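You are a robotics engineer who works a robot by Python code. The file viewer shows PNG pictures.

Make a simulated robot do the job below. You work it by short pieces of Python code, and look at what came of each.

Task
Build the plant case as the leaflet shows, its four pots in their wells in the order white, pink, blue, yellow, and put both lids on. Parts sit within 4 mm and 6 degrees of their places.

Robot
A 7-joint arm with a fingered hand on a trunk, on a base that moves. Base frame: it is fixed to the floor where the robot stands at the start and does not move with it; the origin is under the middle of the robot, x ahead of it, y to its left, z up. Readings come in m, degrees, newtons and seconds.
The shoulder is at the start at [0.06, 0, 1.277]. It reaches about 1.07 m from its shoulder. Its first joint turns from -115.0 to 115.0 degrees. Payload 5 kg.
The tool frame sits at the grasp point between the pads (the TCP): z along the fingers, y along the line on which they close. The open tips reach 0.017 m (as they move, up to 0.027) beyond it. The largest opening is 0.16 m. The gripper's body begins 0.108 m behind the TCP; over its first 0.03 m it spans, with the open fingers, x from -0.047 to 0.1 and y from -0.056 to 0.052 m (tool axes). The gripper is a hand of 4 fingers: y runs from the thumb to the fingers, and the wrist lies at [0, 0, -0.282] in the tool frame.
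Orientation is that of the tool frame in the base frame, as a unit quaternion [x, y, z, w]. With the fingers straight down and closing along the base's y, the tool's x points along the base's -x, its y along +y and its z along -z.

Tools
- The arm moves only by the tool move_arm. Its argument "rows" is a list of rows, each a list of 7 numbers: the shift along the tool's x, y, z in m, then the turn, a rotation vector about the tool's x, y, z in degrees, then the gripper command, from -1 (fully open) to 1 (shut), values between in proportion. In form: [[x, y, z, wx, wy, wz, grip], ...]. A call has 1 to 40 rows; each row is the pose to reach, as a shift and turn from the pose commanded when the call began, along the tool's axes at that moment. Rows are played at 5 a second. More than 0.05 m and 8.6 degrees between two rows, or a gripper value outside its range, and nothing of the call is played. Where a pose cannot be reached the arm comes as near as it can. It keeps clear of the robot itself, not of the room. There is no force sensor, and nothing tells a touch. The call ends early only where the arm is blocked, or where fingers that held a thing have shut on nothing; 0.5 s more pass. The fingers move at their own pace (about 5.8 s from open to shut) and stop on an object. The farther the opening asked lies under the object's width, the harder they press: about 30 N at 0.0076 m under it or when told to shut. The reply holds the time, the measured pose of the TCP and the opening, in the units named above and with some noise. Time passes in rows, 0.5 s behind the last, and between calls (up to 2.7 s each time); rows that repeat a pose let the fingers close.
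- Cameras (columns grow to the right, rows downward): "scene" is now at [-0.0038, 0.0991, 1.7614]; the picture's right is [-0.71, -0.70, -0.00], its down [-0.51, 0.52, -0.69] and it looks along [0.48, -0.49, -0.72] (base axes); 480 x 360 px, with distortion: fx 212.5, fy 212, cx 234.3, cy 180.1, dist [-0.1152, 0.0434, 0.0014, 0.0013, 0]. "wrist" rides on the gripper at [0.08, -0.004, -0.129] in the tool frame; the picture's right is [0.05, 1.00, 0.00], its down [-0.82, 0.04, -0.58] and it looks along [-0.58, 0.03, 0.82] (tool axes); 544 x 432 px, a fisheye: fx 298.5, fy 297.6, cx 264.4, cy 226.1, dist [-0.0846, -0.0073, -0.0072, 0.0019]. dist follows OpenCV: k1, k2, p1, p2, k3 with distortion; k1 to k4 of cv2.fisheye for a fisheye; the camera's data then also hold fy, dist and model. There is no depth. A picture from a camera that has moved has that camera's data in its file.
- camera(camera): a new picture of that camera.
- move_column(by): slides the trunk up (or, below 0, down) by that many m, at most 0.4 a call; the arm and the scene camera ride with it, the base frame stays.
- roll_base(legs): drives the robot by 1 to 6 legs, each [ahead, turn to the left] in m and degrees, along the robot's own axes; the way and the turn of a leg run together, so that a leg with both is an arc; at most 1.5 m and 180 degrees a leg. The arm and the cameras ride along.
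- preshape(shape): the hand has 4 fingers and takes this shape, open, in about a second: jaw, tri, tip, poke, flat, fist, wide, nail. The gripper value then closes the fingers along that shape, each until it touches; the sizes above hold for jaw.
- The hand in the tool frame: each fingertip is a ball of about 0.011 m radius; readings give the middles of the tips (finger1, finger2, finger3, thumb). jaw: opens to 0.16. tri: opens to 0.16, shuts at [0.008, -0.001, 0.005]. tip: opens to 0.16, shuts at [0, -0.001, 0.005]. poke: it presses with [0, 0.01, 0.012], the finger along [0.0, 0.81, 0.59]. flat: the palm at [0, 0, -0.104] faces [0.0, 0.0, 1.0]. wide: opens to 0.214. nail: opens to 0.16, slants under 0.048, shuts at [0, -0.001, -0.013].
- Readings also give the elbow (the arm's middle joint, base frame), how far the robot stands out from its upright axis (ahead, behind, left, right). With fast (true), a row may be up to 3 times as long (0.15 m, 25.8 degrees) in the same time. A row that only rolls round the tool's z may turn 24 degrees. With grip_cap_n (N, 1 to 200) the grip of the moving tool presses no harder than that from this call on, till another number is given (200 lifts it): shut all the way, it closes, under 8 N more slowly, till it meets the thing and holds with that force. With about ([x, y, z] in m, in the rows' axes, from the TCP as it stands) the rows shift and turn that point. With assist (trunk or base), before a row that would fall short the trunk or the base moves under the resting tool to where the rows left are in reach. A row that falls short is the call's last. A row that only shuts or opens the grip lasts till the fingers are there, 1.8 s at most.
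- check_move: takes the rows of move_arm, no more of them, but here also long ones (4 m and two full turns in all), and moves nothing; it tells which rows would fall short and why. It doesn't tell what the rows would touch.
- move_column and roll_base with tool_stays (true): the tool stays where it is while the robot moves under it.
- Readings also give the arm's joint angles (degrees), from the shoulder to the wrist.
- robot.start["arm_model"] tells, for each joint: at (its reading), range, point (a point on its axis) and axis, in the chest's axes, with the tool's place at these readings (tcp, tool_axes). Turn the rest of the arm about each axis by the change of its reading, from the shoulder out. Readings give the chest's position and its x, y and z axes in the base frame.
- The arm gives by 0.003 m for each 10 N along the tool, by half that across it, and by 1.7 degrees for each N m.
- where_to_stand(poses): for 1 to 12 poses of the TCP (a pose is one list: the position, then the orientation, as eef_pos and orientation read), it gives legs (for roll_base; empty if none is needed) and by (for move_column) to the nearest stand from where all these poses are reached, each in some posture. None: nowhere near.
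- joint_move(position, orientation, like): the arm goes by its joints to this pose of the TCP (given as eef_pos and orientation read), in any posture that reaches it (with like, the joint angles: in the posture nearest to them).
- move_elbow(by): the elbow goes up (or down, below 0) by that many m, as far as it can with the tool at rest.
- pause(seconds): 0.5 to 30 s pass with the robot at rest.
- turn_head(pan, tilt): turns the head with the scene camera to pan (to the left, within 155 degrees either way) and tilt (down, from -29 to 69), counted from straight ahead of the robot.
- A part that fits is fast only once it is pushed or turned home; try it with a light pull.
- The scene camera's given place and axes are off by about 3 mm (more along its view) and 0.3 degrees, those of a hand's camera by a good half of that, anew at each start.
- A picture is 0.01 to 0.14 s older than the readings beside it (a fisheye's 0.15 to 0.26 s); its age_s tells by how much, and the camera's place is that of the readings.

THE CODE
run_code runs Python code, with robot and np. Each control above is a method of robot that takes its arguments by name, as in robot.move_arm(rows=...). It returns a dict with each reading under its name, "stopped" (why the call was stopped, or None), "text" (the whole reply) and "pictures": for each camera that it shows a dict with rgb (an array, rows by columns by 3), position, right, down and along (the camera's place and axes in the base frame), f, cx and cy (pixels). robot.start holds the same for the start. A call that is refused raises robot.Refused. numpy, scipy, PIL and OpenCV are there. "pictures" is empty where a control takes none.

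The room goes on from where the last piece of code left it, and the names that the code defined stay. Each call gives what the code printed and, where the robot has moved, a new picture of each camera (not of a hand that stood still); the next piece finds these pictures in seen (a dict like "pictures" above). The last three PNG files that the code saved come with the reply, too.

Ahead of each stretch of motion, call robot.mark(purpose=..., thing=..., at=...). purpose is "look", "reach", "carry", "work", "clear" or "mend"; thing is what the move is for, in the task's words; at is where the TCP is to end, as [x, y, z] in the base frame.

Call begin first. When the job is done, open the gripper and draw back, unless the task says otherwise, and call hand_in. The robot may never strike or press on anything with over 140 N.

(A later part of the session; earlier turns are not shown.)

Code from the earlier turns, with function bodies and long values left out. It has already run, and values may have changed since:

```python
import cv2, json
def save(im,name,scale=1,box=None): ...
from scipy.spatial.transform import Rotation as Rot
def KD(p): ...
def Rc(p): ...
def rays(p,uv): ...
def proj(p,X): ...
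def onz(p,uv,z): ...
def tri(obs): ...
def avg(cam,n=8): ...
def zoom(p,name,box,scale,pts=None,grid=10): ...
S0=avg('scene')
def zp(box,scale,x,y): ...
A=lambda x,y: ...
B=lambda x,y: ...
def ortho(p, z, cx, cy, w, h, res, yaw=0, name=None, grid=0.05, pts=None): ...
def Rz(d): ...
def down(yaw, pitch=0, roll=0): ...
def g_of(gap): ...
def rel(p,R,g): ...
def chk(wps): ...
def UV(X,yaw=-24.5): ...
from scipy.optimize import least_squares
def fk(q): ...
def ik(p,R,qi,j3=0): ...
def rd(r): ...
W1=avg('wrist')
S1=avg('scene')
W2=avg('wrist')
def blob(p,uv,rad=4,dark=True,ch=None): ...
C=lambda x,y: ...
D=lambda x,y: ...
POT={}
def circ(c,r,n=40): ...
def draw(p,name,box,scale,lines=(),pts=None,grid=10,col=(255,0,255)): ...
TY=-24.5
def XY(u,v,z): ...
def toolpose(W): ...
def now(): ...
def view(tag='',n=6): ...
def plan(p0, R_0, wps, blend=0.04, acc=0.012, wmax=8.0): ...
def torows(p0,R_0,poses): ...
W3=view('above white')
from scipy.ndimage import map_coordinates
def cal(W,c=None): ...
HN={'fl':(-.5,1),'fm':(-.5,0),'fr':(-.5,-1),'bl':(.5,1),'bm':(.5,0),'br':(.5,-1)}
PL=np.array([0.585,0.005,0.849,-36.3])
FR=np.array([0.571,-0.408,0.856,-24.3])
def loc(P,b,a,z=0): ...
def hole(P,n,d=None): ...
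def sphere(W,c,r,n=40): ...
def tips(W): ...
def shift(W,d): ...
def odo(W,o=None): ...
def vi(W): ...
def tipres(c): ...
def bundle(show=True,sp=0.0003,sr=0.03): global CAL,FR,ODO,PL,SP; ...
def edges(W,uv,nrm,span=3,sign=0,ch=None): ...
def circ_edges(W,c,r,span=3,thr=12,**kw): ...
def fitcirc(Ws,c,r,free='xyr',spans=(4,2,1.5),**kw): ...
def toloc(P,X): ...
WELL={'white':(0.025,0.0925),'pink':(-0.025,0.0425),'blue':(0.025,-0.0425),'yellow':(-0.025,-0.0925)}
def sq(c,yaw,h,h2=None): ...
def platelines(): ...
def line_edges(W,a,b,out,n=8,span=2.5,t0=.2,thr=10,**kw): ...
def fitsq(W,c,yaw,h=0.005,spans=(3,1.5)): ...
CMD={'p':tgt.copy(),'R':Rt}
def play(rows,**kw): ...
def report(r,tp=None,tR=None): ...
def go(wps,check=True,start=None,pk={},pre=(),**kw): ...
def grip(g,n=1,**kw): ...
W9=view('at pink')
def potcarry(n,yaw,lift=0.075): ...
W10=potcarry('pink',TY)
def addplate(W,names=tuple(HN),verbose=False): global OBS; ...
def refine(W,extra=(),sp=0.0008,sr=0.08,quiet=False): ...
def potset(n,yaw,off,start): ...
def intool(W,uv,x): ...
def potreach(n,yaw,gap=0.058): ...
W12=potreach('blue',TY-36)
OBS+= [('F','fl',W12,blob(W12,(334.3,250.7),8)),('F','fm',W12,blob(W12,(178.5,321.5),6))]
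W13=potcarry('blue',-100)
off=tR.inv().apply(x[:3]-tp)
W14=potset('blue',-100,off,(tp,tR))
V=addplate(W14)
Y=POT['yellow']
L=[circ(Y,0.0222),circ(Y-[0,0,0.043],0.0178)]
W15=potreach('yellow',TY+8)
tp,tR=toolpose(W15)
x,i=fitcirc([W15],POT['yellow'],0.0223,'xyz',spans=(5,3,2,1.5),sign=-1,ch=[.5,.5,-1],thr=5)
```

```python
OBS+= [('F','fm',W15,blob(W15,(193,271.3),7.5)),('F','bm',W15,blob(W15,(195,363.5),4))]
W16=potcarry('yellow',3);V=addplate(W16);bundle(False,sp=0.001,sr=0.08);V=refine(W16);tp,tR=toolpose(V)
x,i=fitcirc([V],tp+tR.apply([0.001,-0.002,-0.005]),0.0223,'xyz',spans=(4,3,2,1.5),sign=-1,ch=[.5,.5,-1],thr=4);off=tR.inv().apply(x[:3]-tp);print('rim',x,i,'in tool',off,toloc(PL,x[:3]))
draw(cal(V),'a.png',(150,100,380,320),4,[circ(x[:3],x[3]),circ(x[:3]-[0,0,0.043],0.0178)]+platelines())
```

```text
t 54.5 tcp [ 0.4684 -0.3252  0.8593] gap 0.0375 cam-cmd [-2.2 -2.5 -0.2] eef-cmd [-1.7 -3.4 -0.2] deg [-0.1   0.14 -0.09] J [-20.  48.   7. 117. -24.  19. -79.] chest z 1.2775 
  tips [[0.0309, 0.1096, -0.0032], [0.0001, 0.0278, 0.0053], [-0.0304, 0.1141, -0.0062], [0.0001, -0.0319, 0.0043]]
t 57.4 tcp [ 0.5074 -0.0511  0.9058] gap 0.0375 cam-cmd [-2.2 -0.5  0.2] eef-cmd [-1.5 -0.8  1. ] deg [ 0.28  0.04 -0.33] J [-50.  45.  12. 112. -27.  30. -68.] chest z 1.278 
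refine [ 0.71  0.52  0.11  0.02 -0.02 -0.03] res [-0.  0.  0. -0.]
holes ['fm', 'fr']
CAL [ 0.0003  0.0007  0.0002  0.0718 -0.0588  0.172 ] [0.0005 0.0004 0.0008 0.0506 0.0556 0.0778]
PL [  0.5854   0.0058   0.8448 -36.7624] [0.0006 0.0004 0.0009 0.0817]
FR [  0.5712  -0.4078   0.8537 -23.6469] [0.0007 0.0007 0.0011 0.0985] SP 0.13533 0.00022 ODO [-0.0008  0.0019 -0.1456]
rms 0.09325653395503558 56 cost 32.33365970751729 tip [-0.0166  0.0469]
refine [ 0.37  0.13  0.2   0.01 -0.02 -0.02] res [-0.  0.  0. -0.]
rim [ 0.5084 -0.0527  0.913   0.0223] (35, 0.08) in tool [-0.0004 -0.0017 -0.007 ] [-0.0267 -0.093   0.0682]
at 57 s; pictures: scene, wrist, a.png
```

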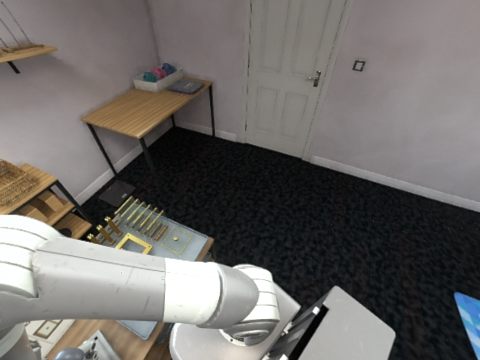

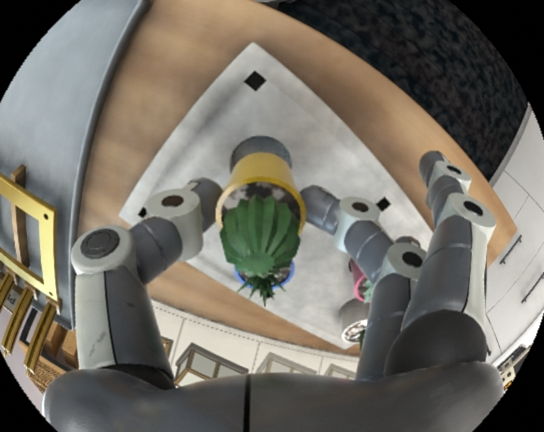

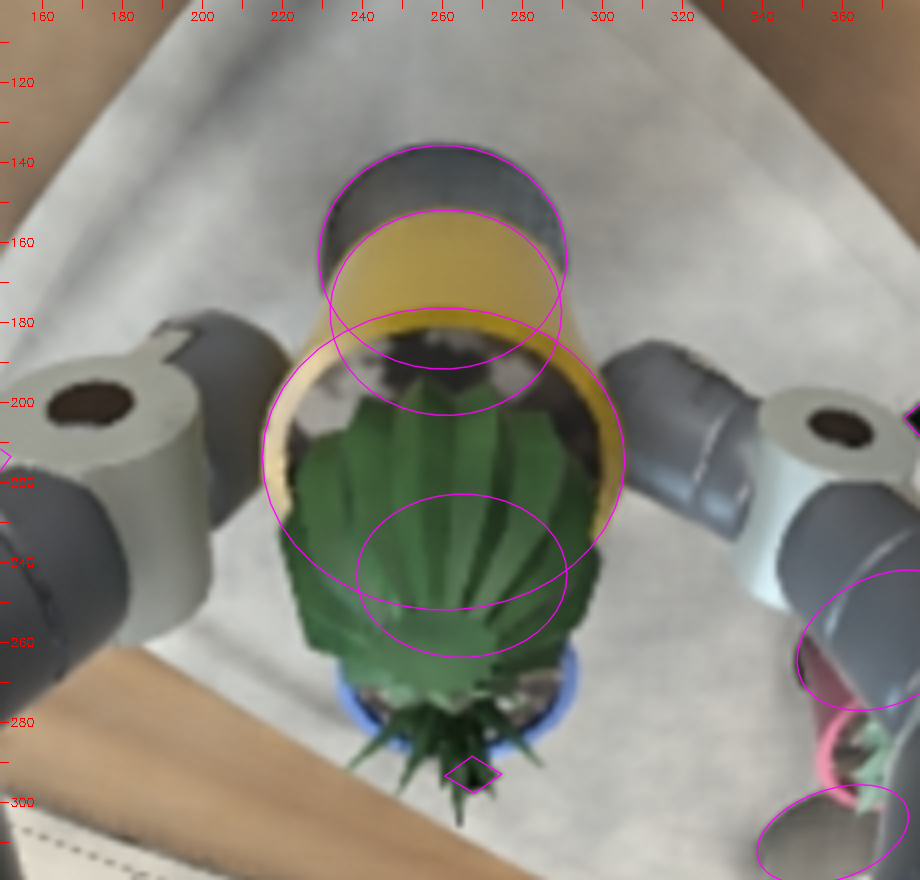

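```python
W17=potset('yellow',3,off,(tp,tR));V=addplate(W17)
x,i=fitcirc([V],loc(PL,*WELL['yellow'],0.032),0.0223,'xyz',spans=(3,2,1.5),sign=-1,ch=[.5,.5,-1],thr=4);print('yellow',toloc(PL,x[:3]),i)
E=lambda x,y:zp((330,70),7,x,y);V2=cal(refine(W2));V1=cal(odo(W1))
for a,b in [(E(363,1087),C(50,1148)),(E(1049,764),C(235,1191))]: print('pin',*tri([(V2,a),(V1,b)]))
for a,b,c in [(E(347,1025),C(57,1125),A(539,181)),(E(1014,711),C(244,1168),A(340,236))]: print('top',*tri([(V2,a),(V1,b)]),*tri([(V2,a),(V1,b),(odo(S0),c)]))
S3=avg('scene');zoom(S3,'a.png',(60,190,220,300),7)
```

```text
t 59.0 tcp [ 0.5102 -0.0525  0.8698] gap 0.0375 cam-cmd [-1.1 -1.1  2. ] eef-cmd [ 0.3 -2.1  2.4] deg [-0.05  0.19 -0.27] J [-51.  49.  10. 110. -28.  27. -66.] chest z 1.278 
t 60.5 tcp [ 0.5113 -0.052   0.8689] gap 0.0577 cam-cmd [ 0.1 -0.5  1.1] eef-cmd [ 0.3 -0.3  1.6] deg [-0.02  0.13 -0.25] J [-51.  49.  10. 110. -28.  26. -66.] chest z 1.278 
  tips [[0.0298, 0.1242, -0.0137], [0.0002, 0.0399, 0.0054], [-0.0295, 0.1245, -0.0144], [-0.0002, -0.041, 0.0037]]
refine [-0.87  0.85 -0.12  0.02  0.02  0.  ] res [ 0. -0.]
holes ['fr']
yellow [-0.0251 -0.0926  0.0316] (39, 0.06)
refine [ 0.52 -0.38 -1.07 -0.02 -0.01 -0.  ] res [ 0.1 -0.  -0.2 -0.   0.2 -0.1 -0.1  0.1 -0.1  0.1]
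pin [ 0.647  -0.5809  0.9767] [array([0.5, 0.9]), array([-0. , -0.6])]
pin [ 0.705  -0.4406  0.9777] [array([-0., -0.]), array([0., 0.])]
top [ 0.6448 -0.5788  0.9648] [array([0.7, 1.1]), array([-0.1, -0.7])] [ 0.6453 -0.5805  0.9648] [array([0., 2.]), array([-0.1, -0.5]), array([-0.2,  0.2])]
top [ 0.7045 -0.441   0.9651] [array([0.5, 0.8]), array([-0. , -0.6])] [ 0.7043 -0.4415  0.9652] [array([0.2, 1. ]), array([-0.2, -0.6]), array([-0.1,  0.1])]
at 60 s; pictures: scene, wrist, a.png
```

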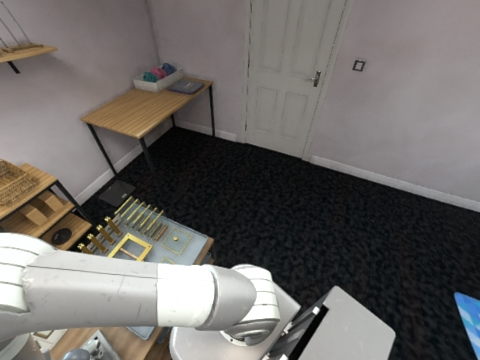

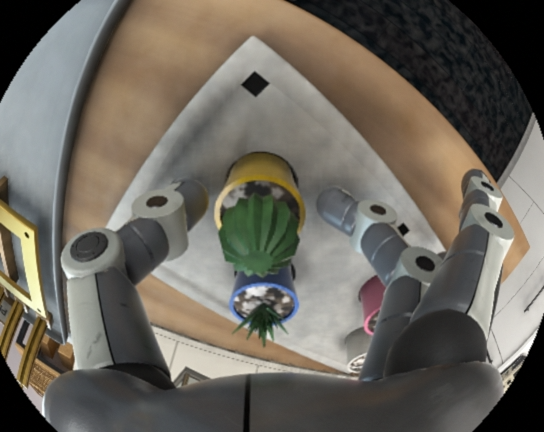

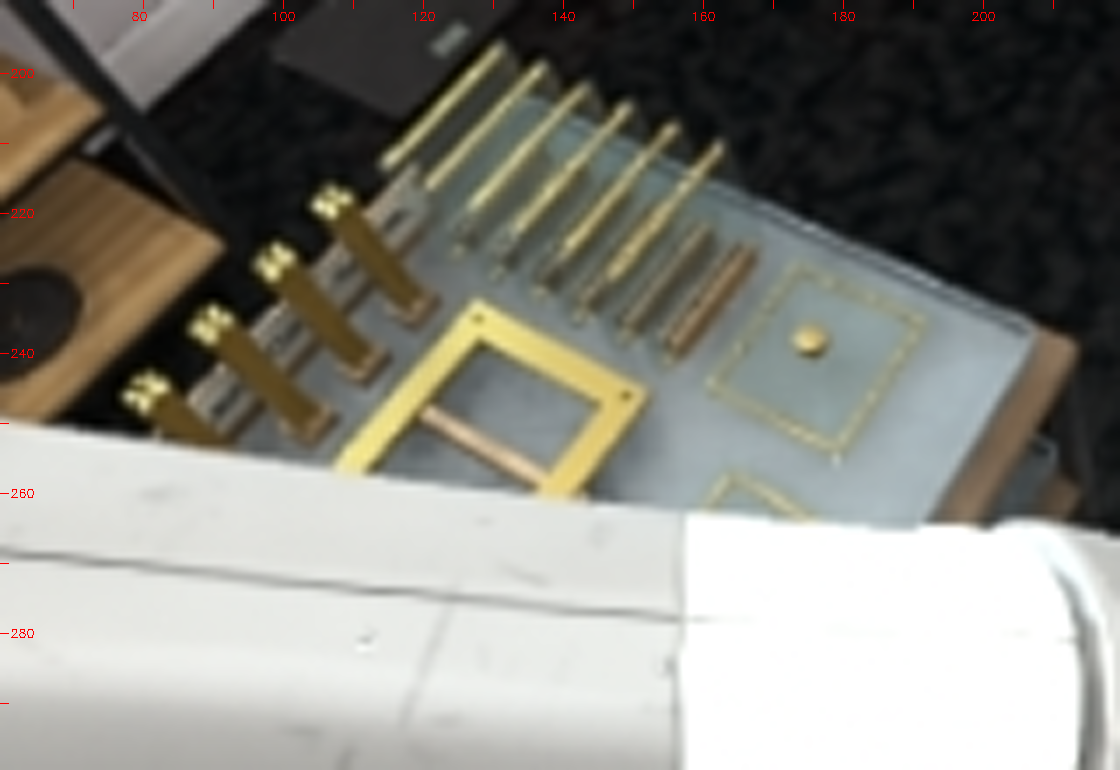

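```python
V3=cal(refine(W3,quiet=True));V10=cal(refine(W10,quiet=True));V13=cal(refine(W13,quiet=True))
X,e=tri([(V2,E(1243,316)),(odo(S0),zp((80,145),9,850,60))]);print('TR',UV(X),e);LTR=X
X,e=tri([(V3,(328,294.5)),(V1,(129.5,160)),(odo(S0),zp((80,145),9,985,538))]);print('BR',UV(X),e);LBR=X
LBL=onz(V1,(370,175),LBR[2])[0];print('BL',UV(LBL));LTL=LBL+LTR-LBR;print('TL',UV(LTL),proj(V1,LTL),proj(odo(S0),LTL))
POST=[np.array([0.7045,-0.441,0.965])+Rz(-23.5).apply([0,0.05*(2-k),0]) for k in range(6)];print(UV(POST))
draw(V2,'a.png',(330,70,540,240),6,[sq(p,-23.5,0.008) for p in POST]+[sq(p-[0,0,0.126],-23.5,0.008) for p in POST],[p+[0,0,0.012] for p in POST])
zoom(S0,'b.png',(330,110,450,240),7)
zoom(S1,'c.png',(70,150,170,250),8)
```

```text
TR [[0.8805 0.0476 0.9606]] [array([30. , 46.9]), array([ 8.4, 14.1])]
BR [[0.7052 0.071  0.8233]] [array([-0.3,  0.2]), array([-0.1,  0.5]), array([-0. ,  0.2])]
BL [[0.6852 0.4897 0.8233]]
TL [[0.8604 0.4663 0.9606]] [[337.5731 293.7501]] [[105.6112 187.5937]]
[[ 0.8222 -0.0092  0.965 ]
 [ 0.8231 -0.0591  0.965 ]
 [ 0.8239 -0.1091  0.965 ]
 [ 0.8248 -0.1591  0.965 ]
 [ 0.8257 -0.2091  0.965 ]
 [ 0.8266 -0.2591  0.965 ]]
at 60 s; pictures: a.png, b.png, c.png
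```

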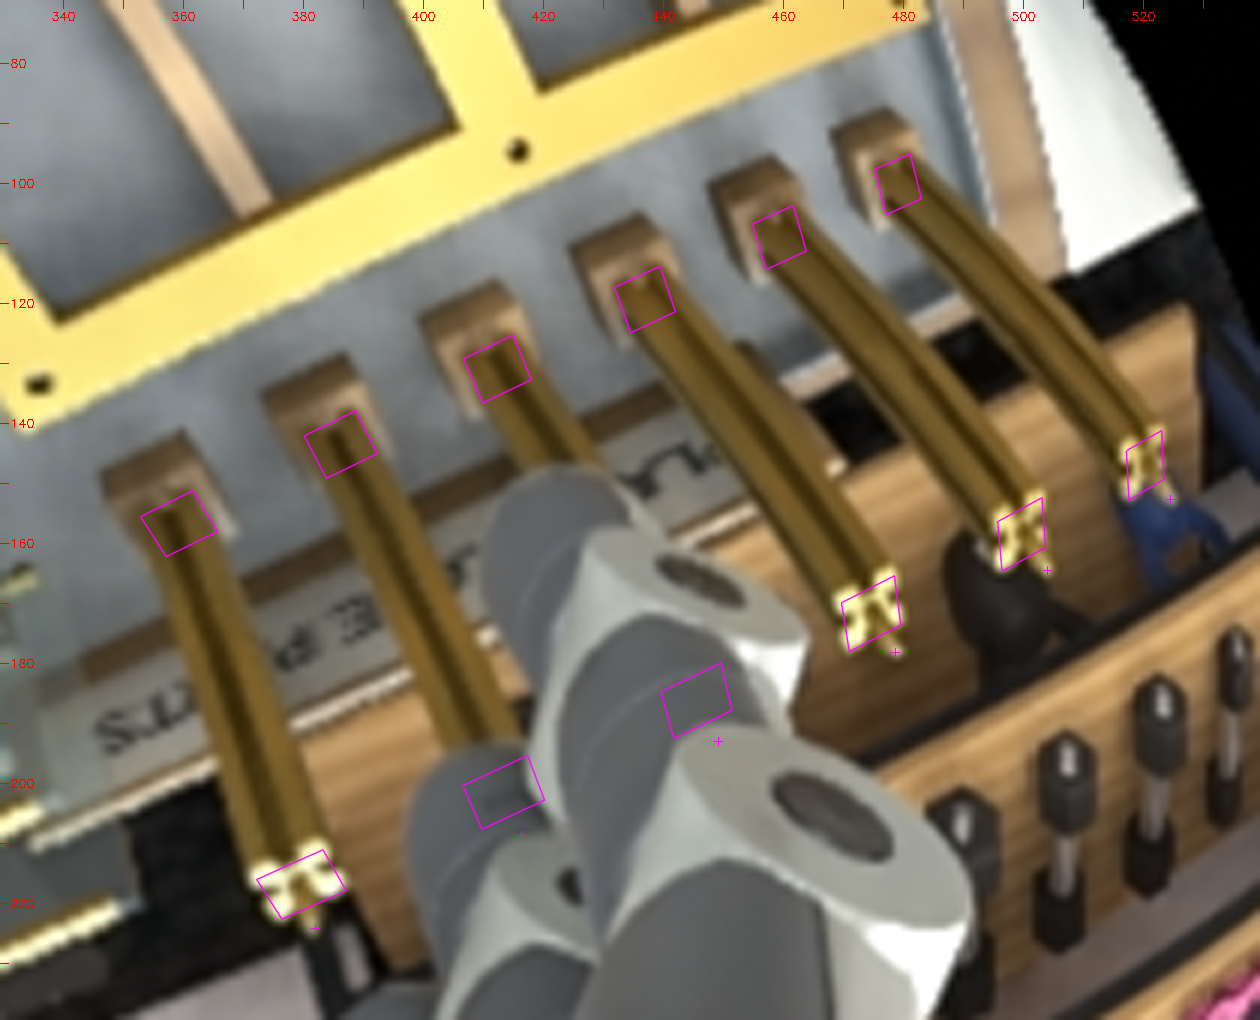

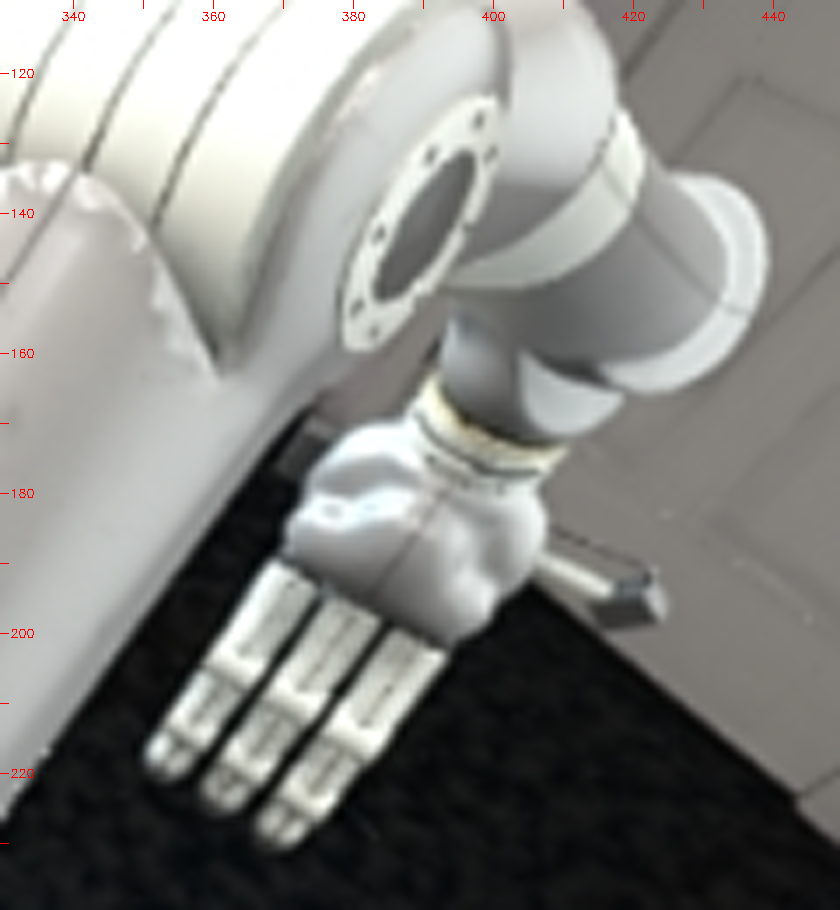

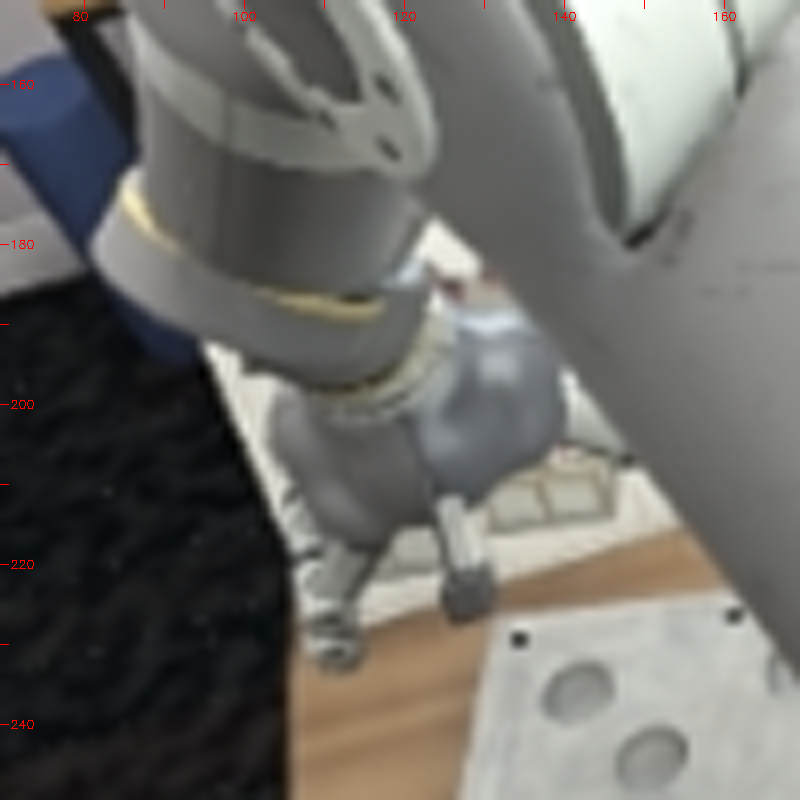

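```python
e=(LBL-LBR)/np.linalg.norm(LBL-LBR);n=np.array([e[1],-e[0],0])
def f(x):
    d=n*x[0]+[0,0,x[1]];return np.r_[proj(odo(S0),LBR+d)[0]-zp((80,145),9,850,60),proj(odo(S0),LBL+d)[0]-zp((80,145),9,70,263),proj(V1,LBL+d)[0]-(365.5,350.5)]
s=least_squares(f,[0.15,0.2]);print(s.x,s.fun);d=n*s.x[0]+[0,0,s.x[1]];LTR=LBR+d;LTL=LBL+d;print(UV([LTR,LTL]))
def poly(P,n=12): return np.concatenate([np.linspace(P[i],P[(i+1)%len(P)],n,endpoint=False) for i in range(len(P))])
LEAF=poly([LBR,LBL,LTL,LTR])
draw(cal(W16),'a.png',(0,170,400,400),3,[LEAF])
draw(V2,'b.png',(400,20,544,200),5,[LEAF])
print(UV(onz(V2,E(1243,316),0.823)))
```

```text
[0.1521 0.2607] [-0.6884  0.6498  0.5562  1.7753 -0.6733  0.7923]
[[0.8572 0.0783 1.084 ]
 [0.8371 0.497  1.084 ]]
[[0.8931 0.0745 0.823 ]]
at 60 s; pictures: a.png, b.png
```

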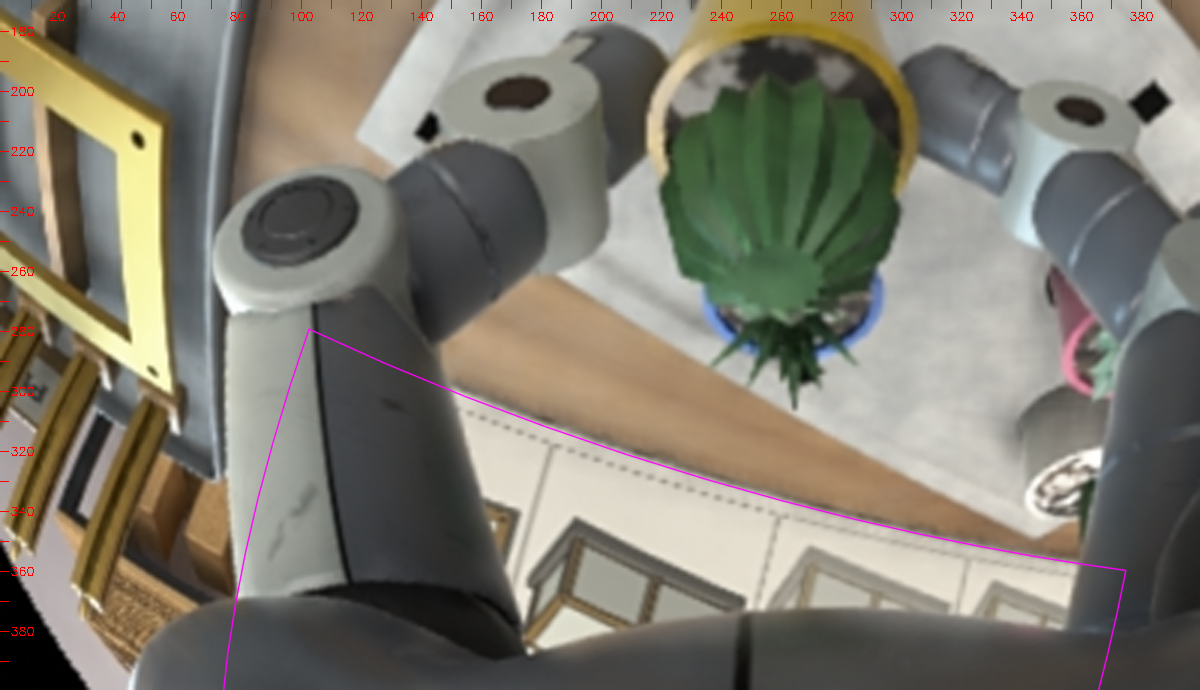

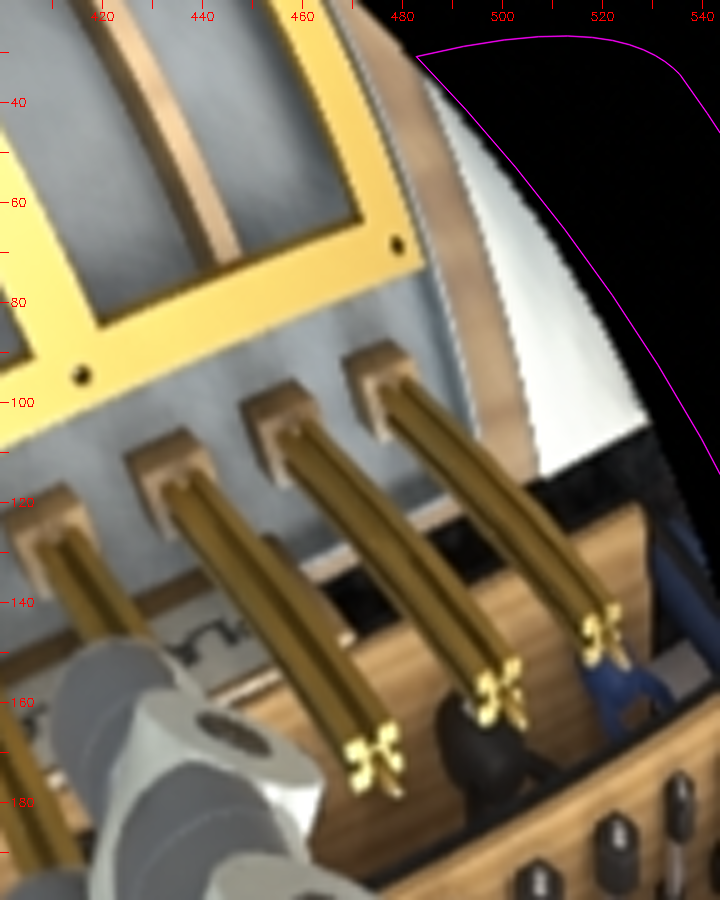

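```python
CMD['p']=CMD['p']+[-0.0007,-0.0007,0.0003]
RY=-23.6
Rg=down(RY-90,-8);pg=POST[0]+[0,0,-0.007]-Rg.apply([0,-0.001,0])
robot.mark(purpose='reach',thing='post',at=list(pg))
go([dict(p=np.r_[CMD['p'][:2],0.975],b=0.025),dict(p=XY(0.70,-0.015,1.025),R=Rg,g=g_of(0.034),b=0.06),dict(p=np.r_[pg[:2],1.012])])
W18=view('above post1')
def postlines(P,yaw=RY): return [sq(p,yaw,0.008) for p in P]+[sq(p-[0,0,0.128],yaw,0.008) for p in P]
draw(cal(W18),'a.png',(180,80,340,380),4,postlines(POST),[p+[0,0,0.012] for p in POST])
```

```text
t 65.8 tcp [ 0.744  -0.349   1.0127] gap 0.0337 cam-cmd [-1.2  0.7  0.7] eef-cmd [-1.3 -1.5  2. ] deg [ 0.12  0.   -0.08] J [-32.  60.  -9.  58.  -3.  74. -21.] chest z 1.2778
at 66 s; pictures: scene, wrist, a.png
```

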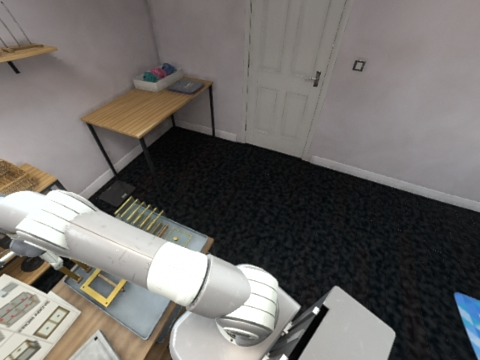

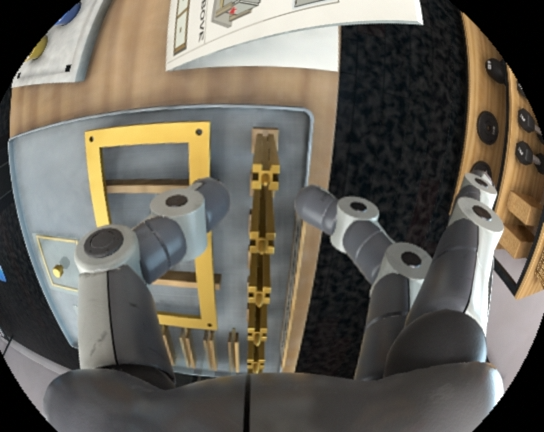

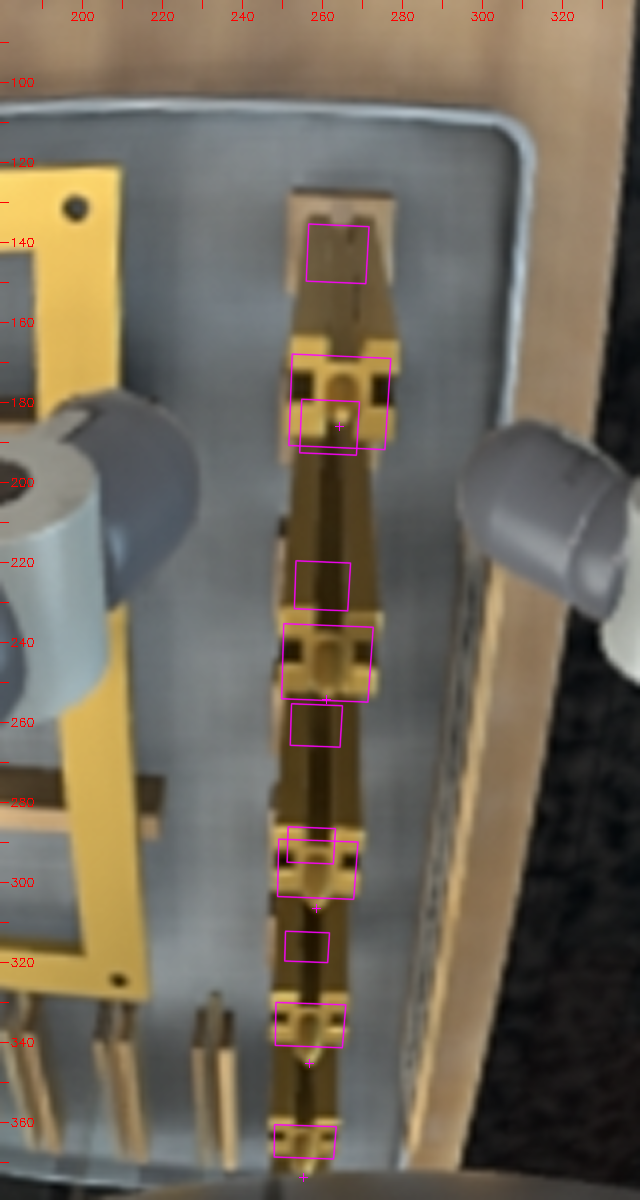

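```python
def addframe(W,names,rad=None):
    global OBS
    OBS=[o for o in OBS if not(o[2] is W and o[0]=='F')]
    for n in names:
        X=hole(FR,n);uv=proj(cal(W),X)[0];rr=0.0032*298/np.linalg.norm(X-W['position'])
        b=blob(W,blob(W,uv,rr+3),rr+2);OBS.append(('F',n,W,b));print(n,np.round(b-uv,1),end=' ')
    return refine(W)
addframe(W18,['fl','bl','br']);bundle(False,sp=0.001,sr=0.08);V18=refine(W18)
zoom(W18,'a.png',(235,120,295,200),14)
draw(cal(V18),'b.png',(140,0,440,120),4,[LEAF])
X,e=tri([(cal(V18),(423,24.5)),(odo(S0),zp((80,145),9,850,60))]);print('TR',UV(X),e)
```

```text
fl [-0.4 -1.5] bl [-0.1 -1.5] br [-0.1 -0.6] refine [-0.63 -1.37 -0.53 -0.03  0.01  0.03] res [ 0.1  0.1 -0.   0.  -0.  -0.1]
CAL [ 0.0001  0.0008  0.0005  0.0704 -0.0676  0.1436] [0.0004 0.0004 0.0008 0.0497 0.053  0.0753]
PL [  0.5857   0.0058   0.8446 -36.7341] [0.0005 0.0004 0.0009 0.0796]
FR [  0.5717  -0.4077   0.8536 -23.6178] [0.0006 0.0006 0.001  0.0899] SP 0.13529 0.0002 ODO [-0.0008  0.0018 -0.142 ]
rms 0.0918241751009704 60 cost 34.13638314021797 tip [-0.3106 -0.071 ]
refine [-0.39 -0.96 -0.42 -0.02  0.01  0.03] res [ 0.   0.1  0.  -0.  -0.  -0.1]
TR [[0.8525 0.0745 1.0911]] [array([-1.5,  1.3]), array([-0.1, -0.1])]
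at 66 s; pictures: a.png, b.png
```

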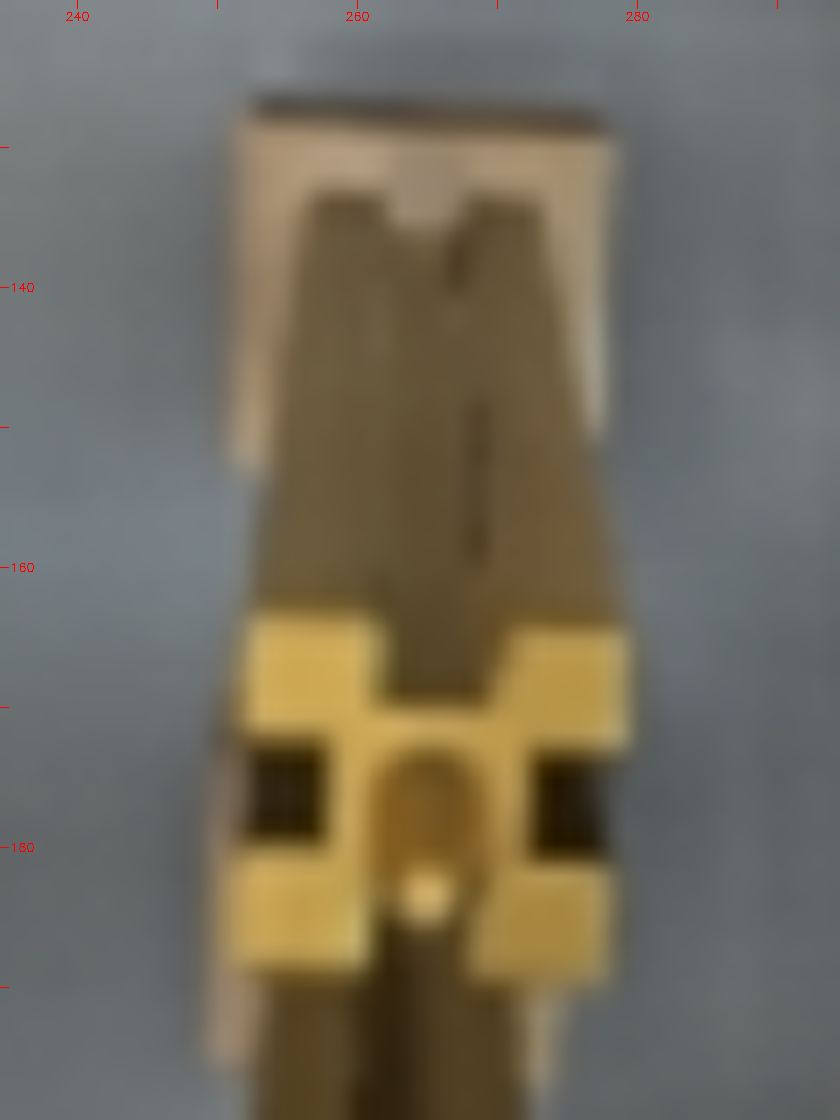

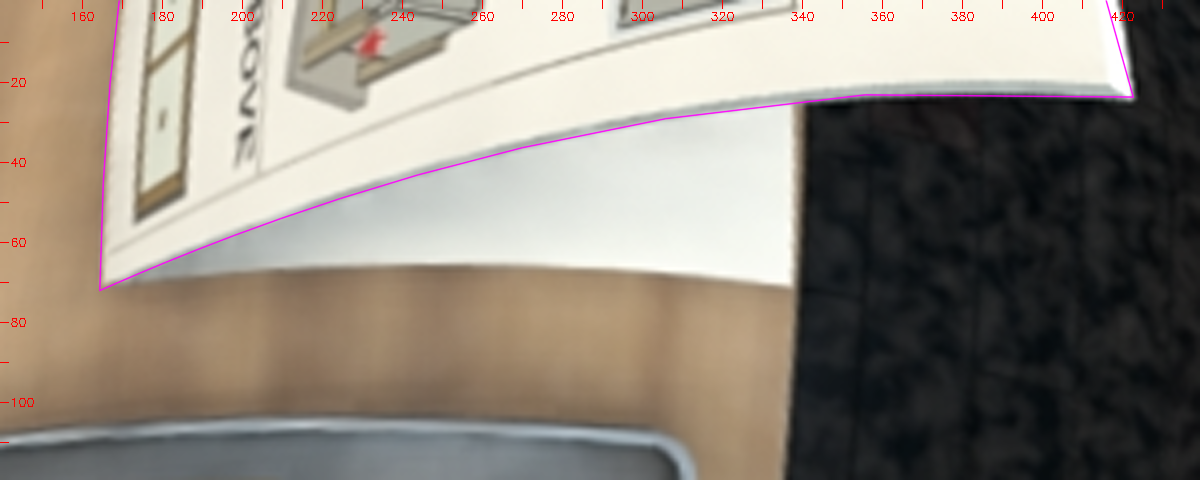

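```python
PG=dict(h=0.009,g=0.00275,d=0.004,L=0.128)
def postsegs(G,parts='tsb'):
    h,g,d,L=G['h'],G['g'],G['d'],G['L'];S=[]
    if 't' in parts:
        for k in range(4):
            R=Rz(90*k).as_matrix()
            for a,b in [((h,g,0),(h,h,0)),((h,-g,0),(h,-h,0))]+([((h-d,-g,0),(h-d,g,0))] if k!=2 else []):
                S.append((R@a,R@b,R@[1,0,0],4,.28,'t'))
    if 's' in parts:
        for s in(1,-1): S.append((np.array([h,s*h,-0.004]),np.array([h,s*h,-L]),np.array([0,s,0.]),24,.05,'s'))
    if 'b' in parts:
        for s in(1,-1): S.append((np.array([h,s*g,-L]),np.array([h,s*h,-L]),np.array([1.,0,0]),5,.3,'b'))
    return S
def samp(S):
    X=[];T=[];O=[];K=[]
    for a,b,o,n,t0,k in S:
        for t in np.linspace(t0,1-t0,n): X.append(a+(b-a)*t);T.append((b-a)/np.linalg.norm(b-a));O.append(o);K.append(k)
    return np.array(X),np.array(T),np.array(O),np.array(K)
def fitmodel(Qs,segf,G,p,R,free=(),sp=(.003,.003,.003),sr=(2,2,3),gs=0.003,spans=(4,2.5,1.5),thr=6,opts={},sig=0.3,prior=None):
    # Qs: calibrated views; priors in object axes
    p=np.array(p,float);x=np.zeros(6+len(free));sc=np.r_[sp,sr,[gs]*len(free)]
    def st(x):
        G2=dict(G)
        for k,v in zip(free,x[6:]): G2[k]=G[k]+v
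        return p+R.apply(x[:3]),R*Rot.from_rotvec(x[3:6],degrees=True),G2
    for span in spans:
        pp,RR,G2=st(x);X,T,O,K=samp(segf(G2));M=[]
        for Q in Qs:
            uv=proj(Q,pp+RR.apply(X));d=proj(Q,pp+RR.apply(X+T*1e-4))-uv;n=np.c_[d[:,1],-d[:,0]];n/=np.linalg.norm(n,axis=1)[:,None]
            n*=np.sign(((proj(Q,pp+RR.apply(X+O*1e-4))-uv)*n).sum(1))[:,None]
            e=np.zeros_like(uv);s=np.zeros(len(uv))
            for k in set(K): m=K==k;e[m],s[m]=edges(Q,uv[m],n[m],span,**opts.get(k,{}))
            ok=s>thr
            if 'mask' in Q: ok&=~Q['mask'][np.clip(uv[:,1].round().astype(int),0,431),np.clip(uv[:,0].round().astype(int),0,543)]
            M.append((e,n,ok))
        def res(x):
            pp,RR,G2=st(x);Xw=pp+RR.apply(samp(segf(G2))[0] if free else X)
            return [((proj(Q,Xw)-e)*n).sum(1)[ok] for Q,(e,n,ok) in zip(Qs,M)]
        def f(x):
            r_=np.concatenate(res(x))/sig;c=max(1.5,span*0.8);r_=np.sign(r_)*c*np.sqrt(np.log1p((r_/c)**2))
            return np.r_[r_,x/sc,prior(*st(x)) if prior else []]
        s=least_squares(f,x,x_scale=sc);x=s.x
    pp,RR,G2=st(x);rr=res(x);info={}
    for k in sorted(set(K)):
        v=np.concatenate([r_[K[m[2]]==k] for r_,m in zip(rr,M)]);info[str(k)]=(len(v),round(float(np.median(v)),2) if len(v) else None,round(float(np.median(abs(v))),2) if len(v) else None)
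    sd=np.sqrt(np.diag(np.linalg.inv(s.jac.T@s.jac)));info['sd']=np.round(sd*([1000]*3+[1]*3+[1000]*len(free)),2)
    return pp,RR,G2,info
def seglines(S,p,R): return [p+R.apply(np.array([a,b])) for a,b,*_ in S for a,b in zip(np.linspace(a,b,5)[:-1],np.linspace(a,b,5)[1:])]
p0=onz(cal(V18),(265,176.5),0.965)[0]
pp,RR,G2,info=fitmodel([cal(V18)],postsegs,PG,p0,Rz(RY+90),free=('h','L','d'),sp=(.003,.003,.001),sr=(.1,.1,3));print(pp,UV(pp),RR.as_euler('xyz',degrees=True),G2,info)
draw(cal(V18),'a.png',(235,120,295,200),12,seglines(postsegs(G2),pp,RR))
```

```text
[ 0.7455 -0.3485  0.9648] [[ 0.8229 -0.0079  0.9648]] [ 0.0562  0.0232 66.5728] {'h': np.float64(0.008734795256800125), 'g': 0.00275, 'd': np.float64(0.00403797464068603), 'L': np.float64(0.12562592214853113)} {'b': (10, 0.05, 0.13), 's': (48, -0.01, 0.14), 't': (40, 0.0, 0.16), 'sd': array([0.32, 0.05, 0.97, 0.05, 0.09, 0.36, 0.05, 1.39, 0.07])}
at 66 s; pictures: a.png
```

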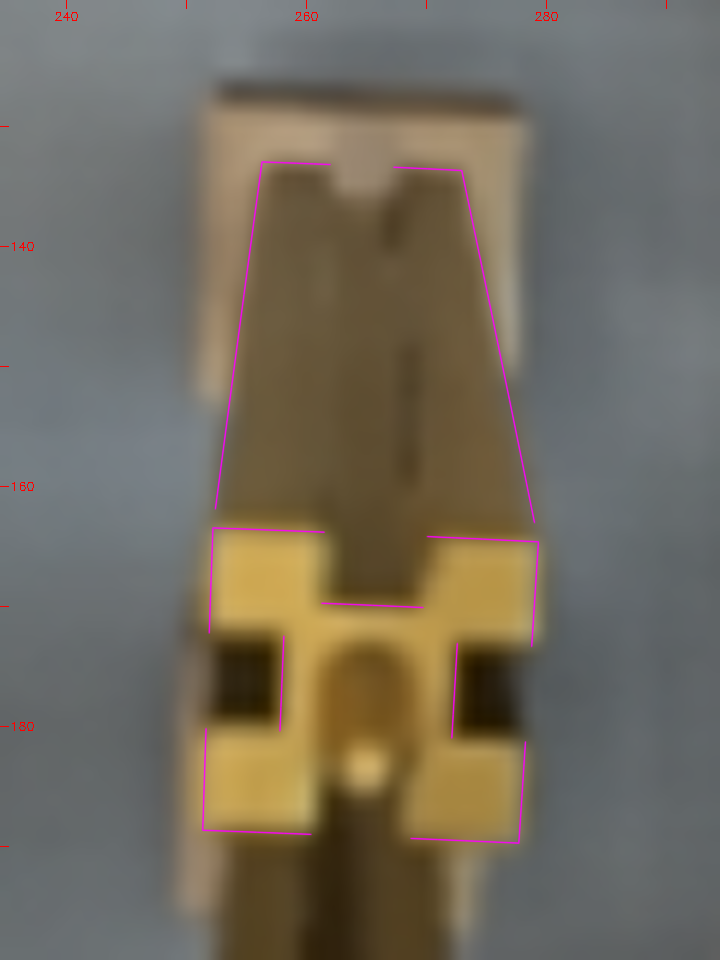

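```python
PG=G2;Rg=down(RY-90,-8);pg=pp+[0,0,-0.012]-Rg.apply([0,-0.0012,0.005])
robot.mark(purpose='reach',thing='post',at=list(pg))
go([dict(p=pg+[0,0,0.03],R=Rg,g=g_of(0.028),b=0.01),dict(p=pg,v=0.012)],start=toolpose(V18))
W19=view('at post1');V19=addframe(W19,['fl','bl','br']);tp,tR=toolpose(V19)
pp,RR,G2,info=fitmodel([cal(V18),cal(V19)],postsegs,PG,pp,Rz(RY+90),free=('h','L','d'),sp=(.003,.003,.003),sr=(.1,.1,3));print(pp,UV(pp),RR.as_euler('xyz',degrees=True),G2,info)
print('contact in tool',tR.inv().apply(pp+[0,0,-0.012]-tp))
draw(cal(V19),'a.png',(200,120,330,250),8,seglines(postsegs(G2),pp,RR),tips(V19))
```

```text
t 67.3 tcp [ 0.747  -0.3492  0.9574] gap 0.0288 cam-cmd [-1.   0.1 -0.1] eef-cmd [-0.2 -1.3 -0.4] deg [ 0.17 -0.07  0.  ] J [-32.  65.  -8.  56.  -1.  69. -20.] chest z 1.2779 
fl [-0.8 -0.5] bl [-1.7 -0.8] br [-4.1  8.1] refine [ 0.47 -1.99 -1.05  0.38 -0.07  0.33] res [-0.6 -0.2  0.   0.6  1.8 -6.8]
[ 0.7447 -0.3504  0.9582] [[ 0.823  -0.01    0.9582]] [ 0.0793 -0.0826 66.779 ] {'h': np.float64(0.00909067082341874), 'g': 0.00275, 'd': np.float64(0.004341813926328809), 'L': np.float64(0.13177290195418004)} {'b': (20, 0.14, 0.52), 's': (96, 0.02, 0.21), 't': (84, 0.04, 0.25), 'sd': array([0.21, 0.03, 0.52, 0.03, 0.08, 0.22, 0.04, 1.12, 0.05])}
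contact in tool [-0.0026 -0.003   0.0095]
at 67 s; pictures: scene, wrist, a.png
```

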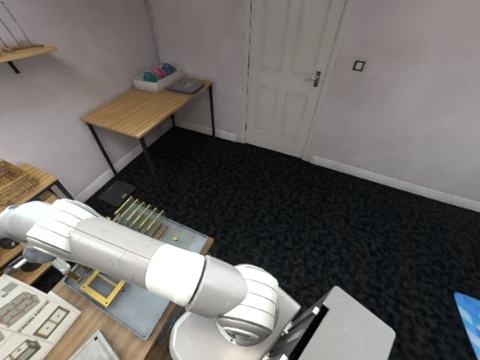

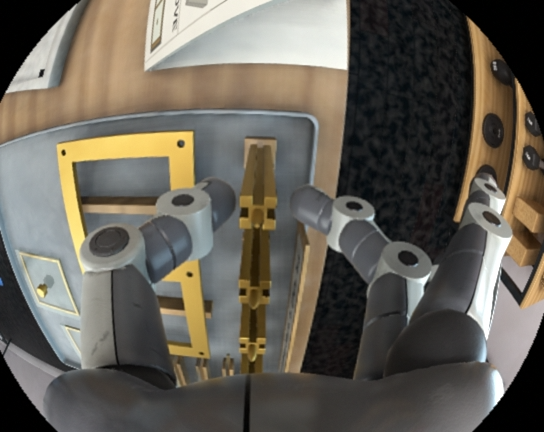

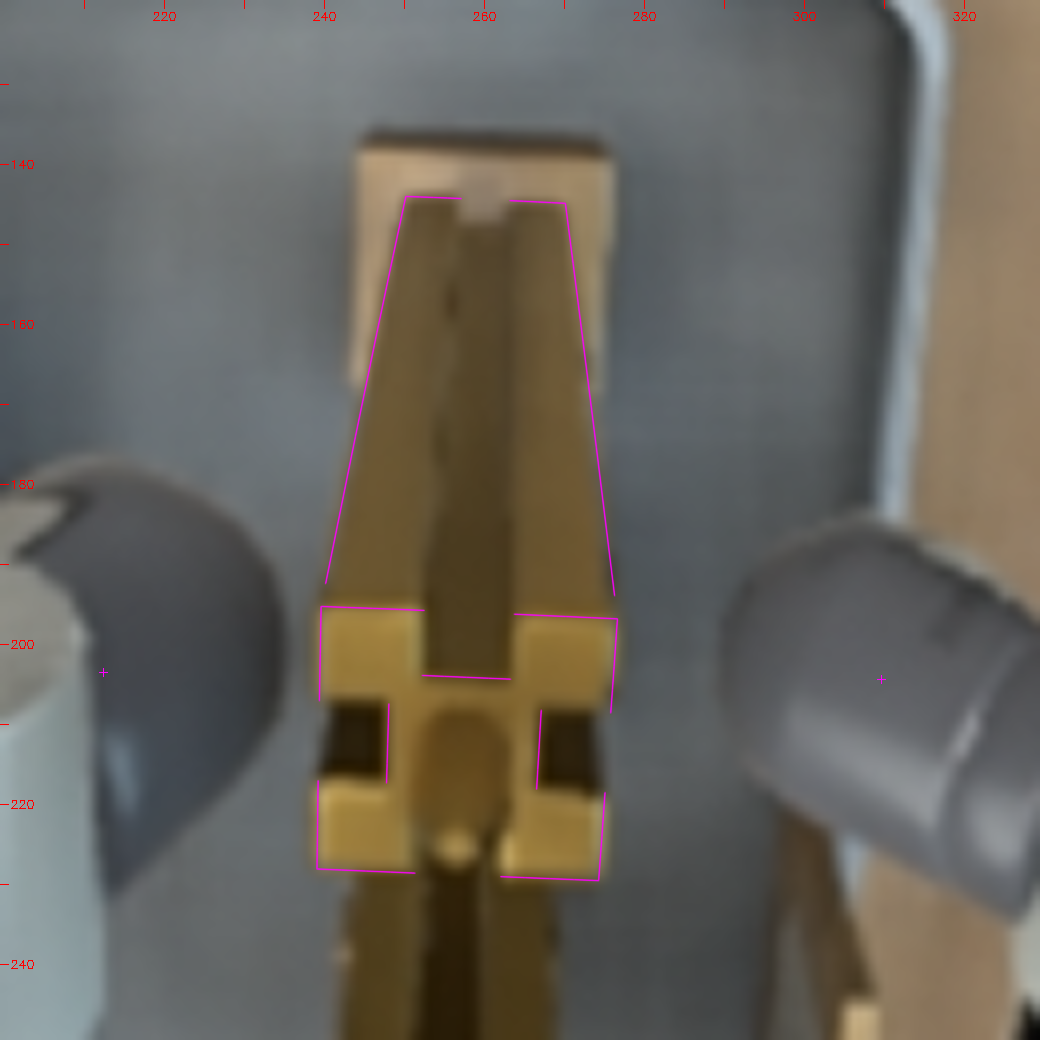

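```python
def addframe(W,names):
    global OBS
    V=W
    for it in range(2):
        OBS=[o for o in OBS if not(o[2] is W and o[0]=='F')];g=cv2.GaussianBlur(W['rgbf'].mean(2),(0,0),1.0)
        for n in names:
            X=hole(FR,n);uv=proj(cal(V),X)[0];rr=0.003*298/np.linalg.norm(X-W['position'])
            c=proj(cal(V),[X+[a,b,0] for a in np.linspace(-.004,.004,9) for b in np.linspace(-.004,.004,9)])
            c=c[map_coordinates(g,[c[:,1],c[:,0]],order=1).argmin()]
            x,i=fitcirc([V],onz(cal(V),c,FR[2])[0],0.003,'xyr',spans=(1.5,1.25),sign=1)
            OBS.append(('F',n,W,proj(cal(V),x[:3])[0]))
            if it: print(n,round(x[3]*1000,2),end=' ')
        V=refine(W,quiet=it==0)
    return V
V19=addframe(W19,['fl','bl','bm','br']);V18=addframe(W18,['fl','bl','br']);V2=addframe(W2,['fr','fm','br','bm','bl'])
bundle(False,sp=0.001,sr=0.08);V18=refine(W18);V19=refine(W19);V2=refine(W2);tp,tR=toolpose(V19)
p0=onz(cal(V18),(265,176.5),0.962)[0]
pp,RR,G2,info=fitmodel([cal(V18),cal(V19)],postsegs,PG,p0,Rz(RY+90),free=('h','L','d'),sp=(.003,.003,.003),sr=(.1,.1,3));print(pp,UV(pp),RR.as_euler('xyz',degrees=True),G2,info)
print('contact in tool',tR.inv().apply(pp+[0,0,-0.010]-tp),'true-cmd',tp-pg)
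print('pin',tri([(cal(V18),(264.9,183.5)),(cal(V2),E(1366,582))]))
draw(cal(V2),'a.png',(455,75,544,165),11,[sq(pp,RY,G2['h']),sq(pp-[0,0,G2['L']],RY,G2['h'])])
```

```text
fl 3.2 bl 3.47 bm 3.07 br 3.03 refine [ 0.64 -1.13  0.07 -0.01 -0.03  0.01] res [-0.1 -0.1  0.   0.2  0.1  0.   0.  -0. ]
fl 2.89 bl 3.36 br 3.03 refine [-0.51 -1.04 -0.4  -0.02  0.    0.04] res [ 0.   0.  -0.1  0.1  0.1 -0.1]
fr 3.4 fm 3.22 br 2.84 bm 3.1 bl 3.17 refine [ 0.91 -0.22 -0.76 -0.02 -0.02  0.03] res [ 0.   0.  -0.1 -0.   0.2 -0.1  0.   0.1 -0.2  0. ]
CAL [ 0.0001  0.0009  0.0005  0.0683 -0.0589  0.132 ] [0.0004 0.0004 0.0008 0.0486 0.0505 0.0735]
PL [  0.5856   0.0059   0.8446 -36.7258] [0.0005 0.0004 0.0009 0.0783]
FR [  0.5717  -0.4074   0.8536 -23.6198] [0.0005 0.0005 0.001  0.0843] SP 0.13521 0.00019 ODO [-0.0007  0.0018 -0.1481]
rms 0.09153203932458265 64 cost 35.329936675820356 tip [-0.5057 -0.0873]
refine [-0.67 -0.8  -0.43 -0.01  0.01  0.03] res [ 0.   0.  -0.1  0.1  0.1 -0.1]
refine [ 0.48 -0.87  0.05 -0.01 -0.02  0.  ] res [-0.1 -0.1  0.   0.1  0.1  0.   0.  -0. ]
refine [ 0.93 -0.03 -0.86 -0.01 -0.02  0.03] res [ 0.   0.  -0.1 -0.   0.2 -0.1  0.   0.1 -0.2  0. ]
[ 0.7449 -0.3488  0.9626] [[ 0.8225 -0.0085  0.9626]] [ 0.0157 -0.0035 66.4987] {'h': np.float64(0.00888554908521621), 'g': 0.00275, 'd': np.float64(0.004284338587213311), 'L': np.float64(0.12684524456310534)} {'b': (20, 0.05, 0.19), 's': (96, 0.05, 0.18), 't': (84, -0.03, 0.27), 'sd': array([0.2 , 0.03, 0.47, 0.03, 0.08, 0.22, 0.03, 1.02, 0.05])}
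contact in tool [-0.0005 -0.0029  0.0048] true-cmd [ 0.0012 -0.0005 -0.0003]
pin (array([ 0.7449, -0.3486,  0.9771]), [array([-0.1, -0.1]), array([-0.,  0.])])
at 67 s; pictures: a.png
```

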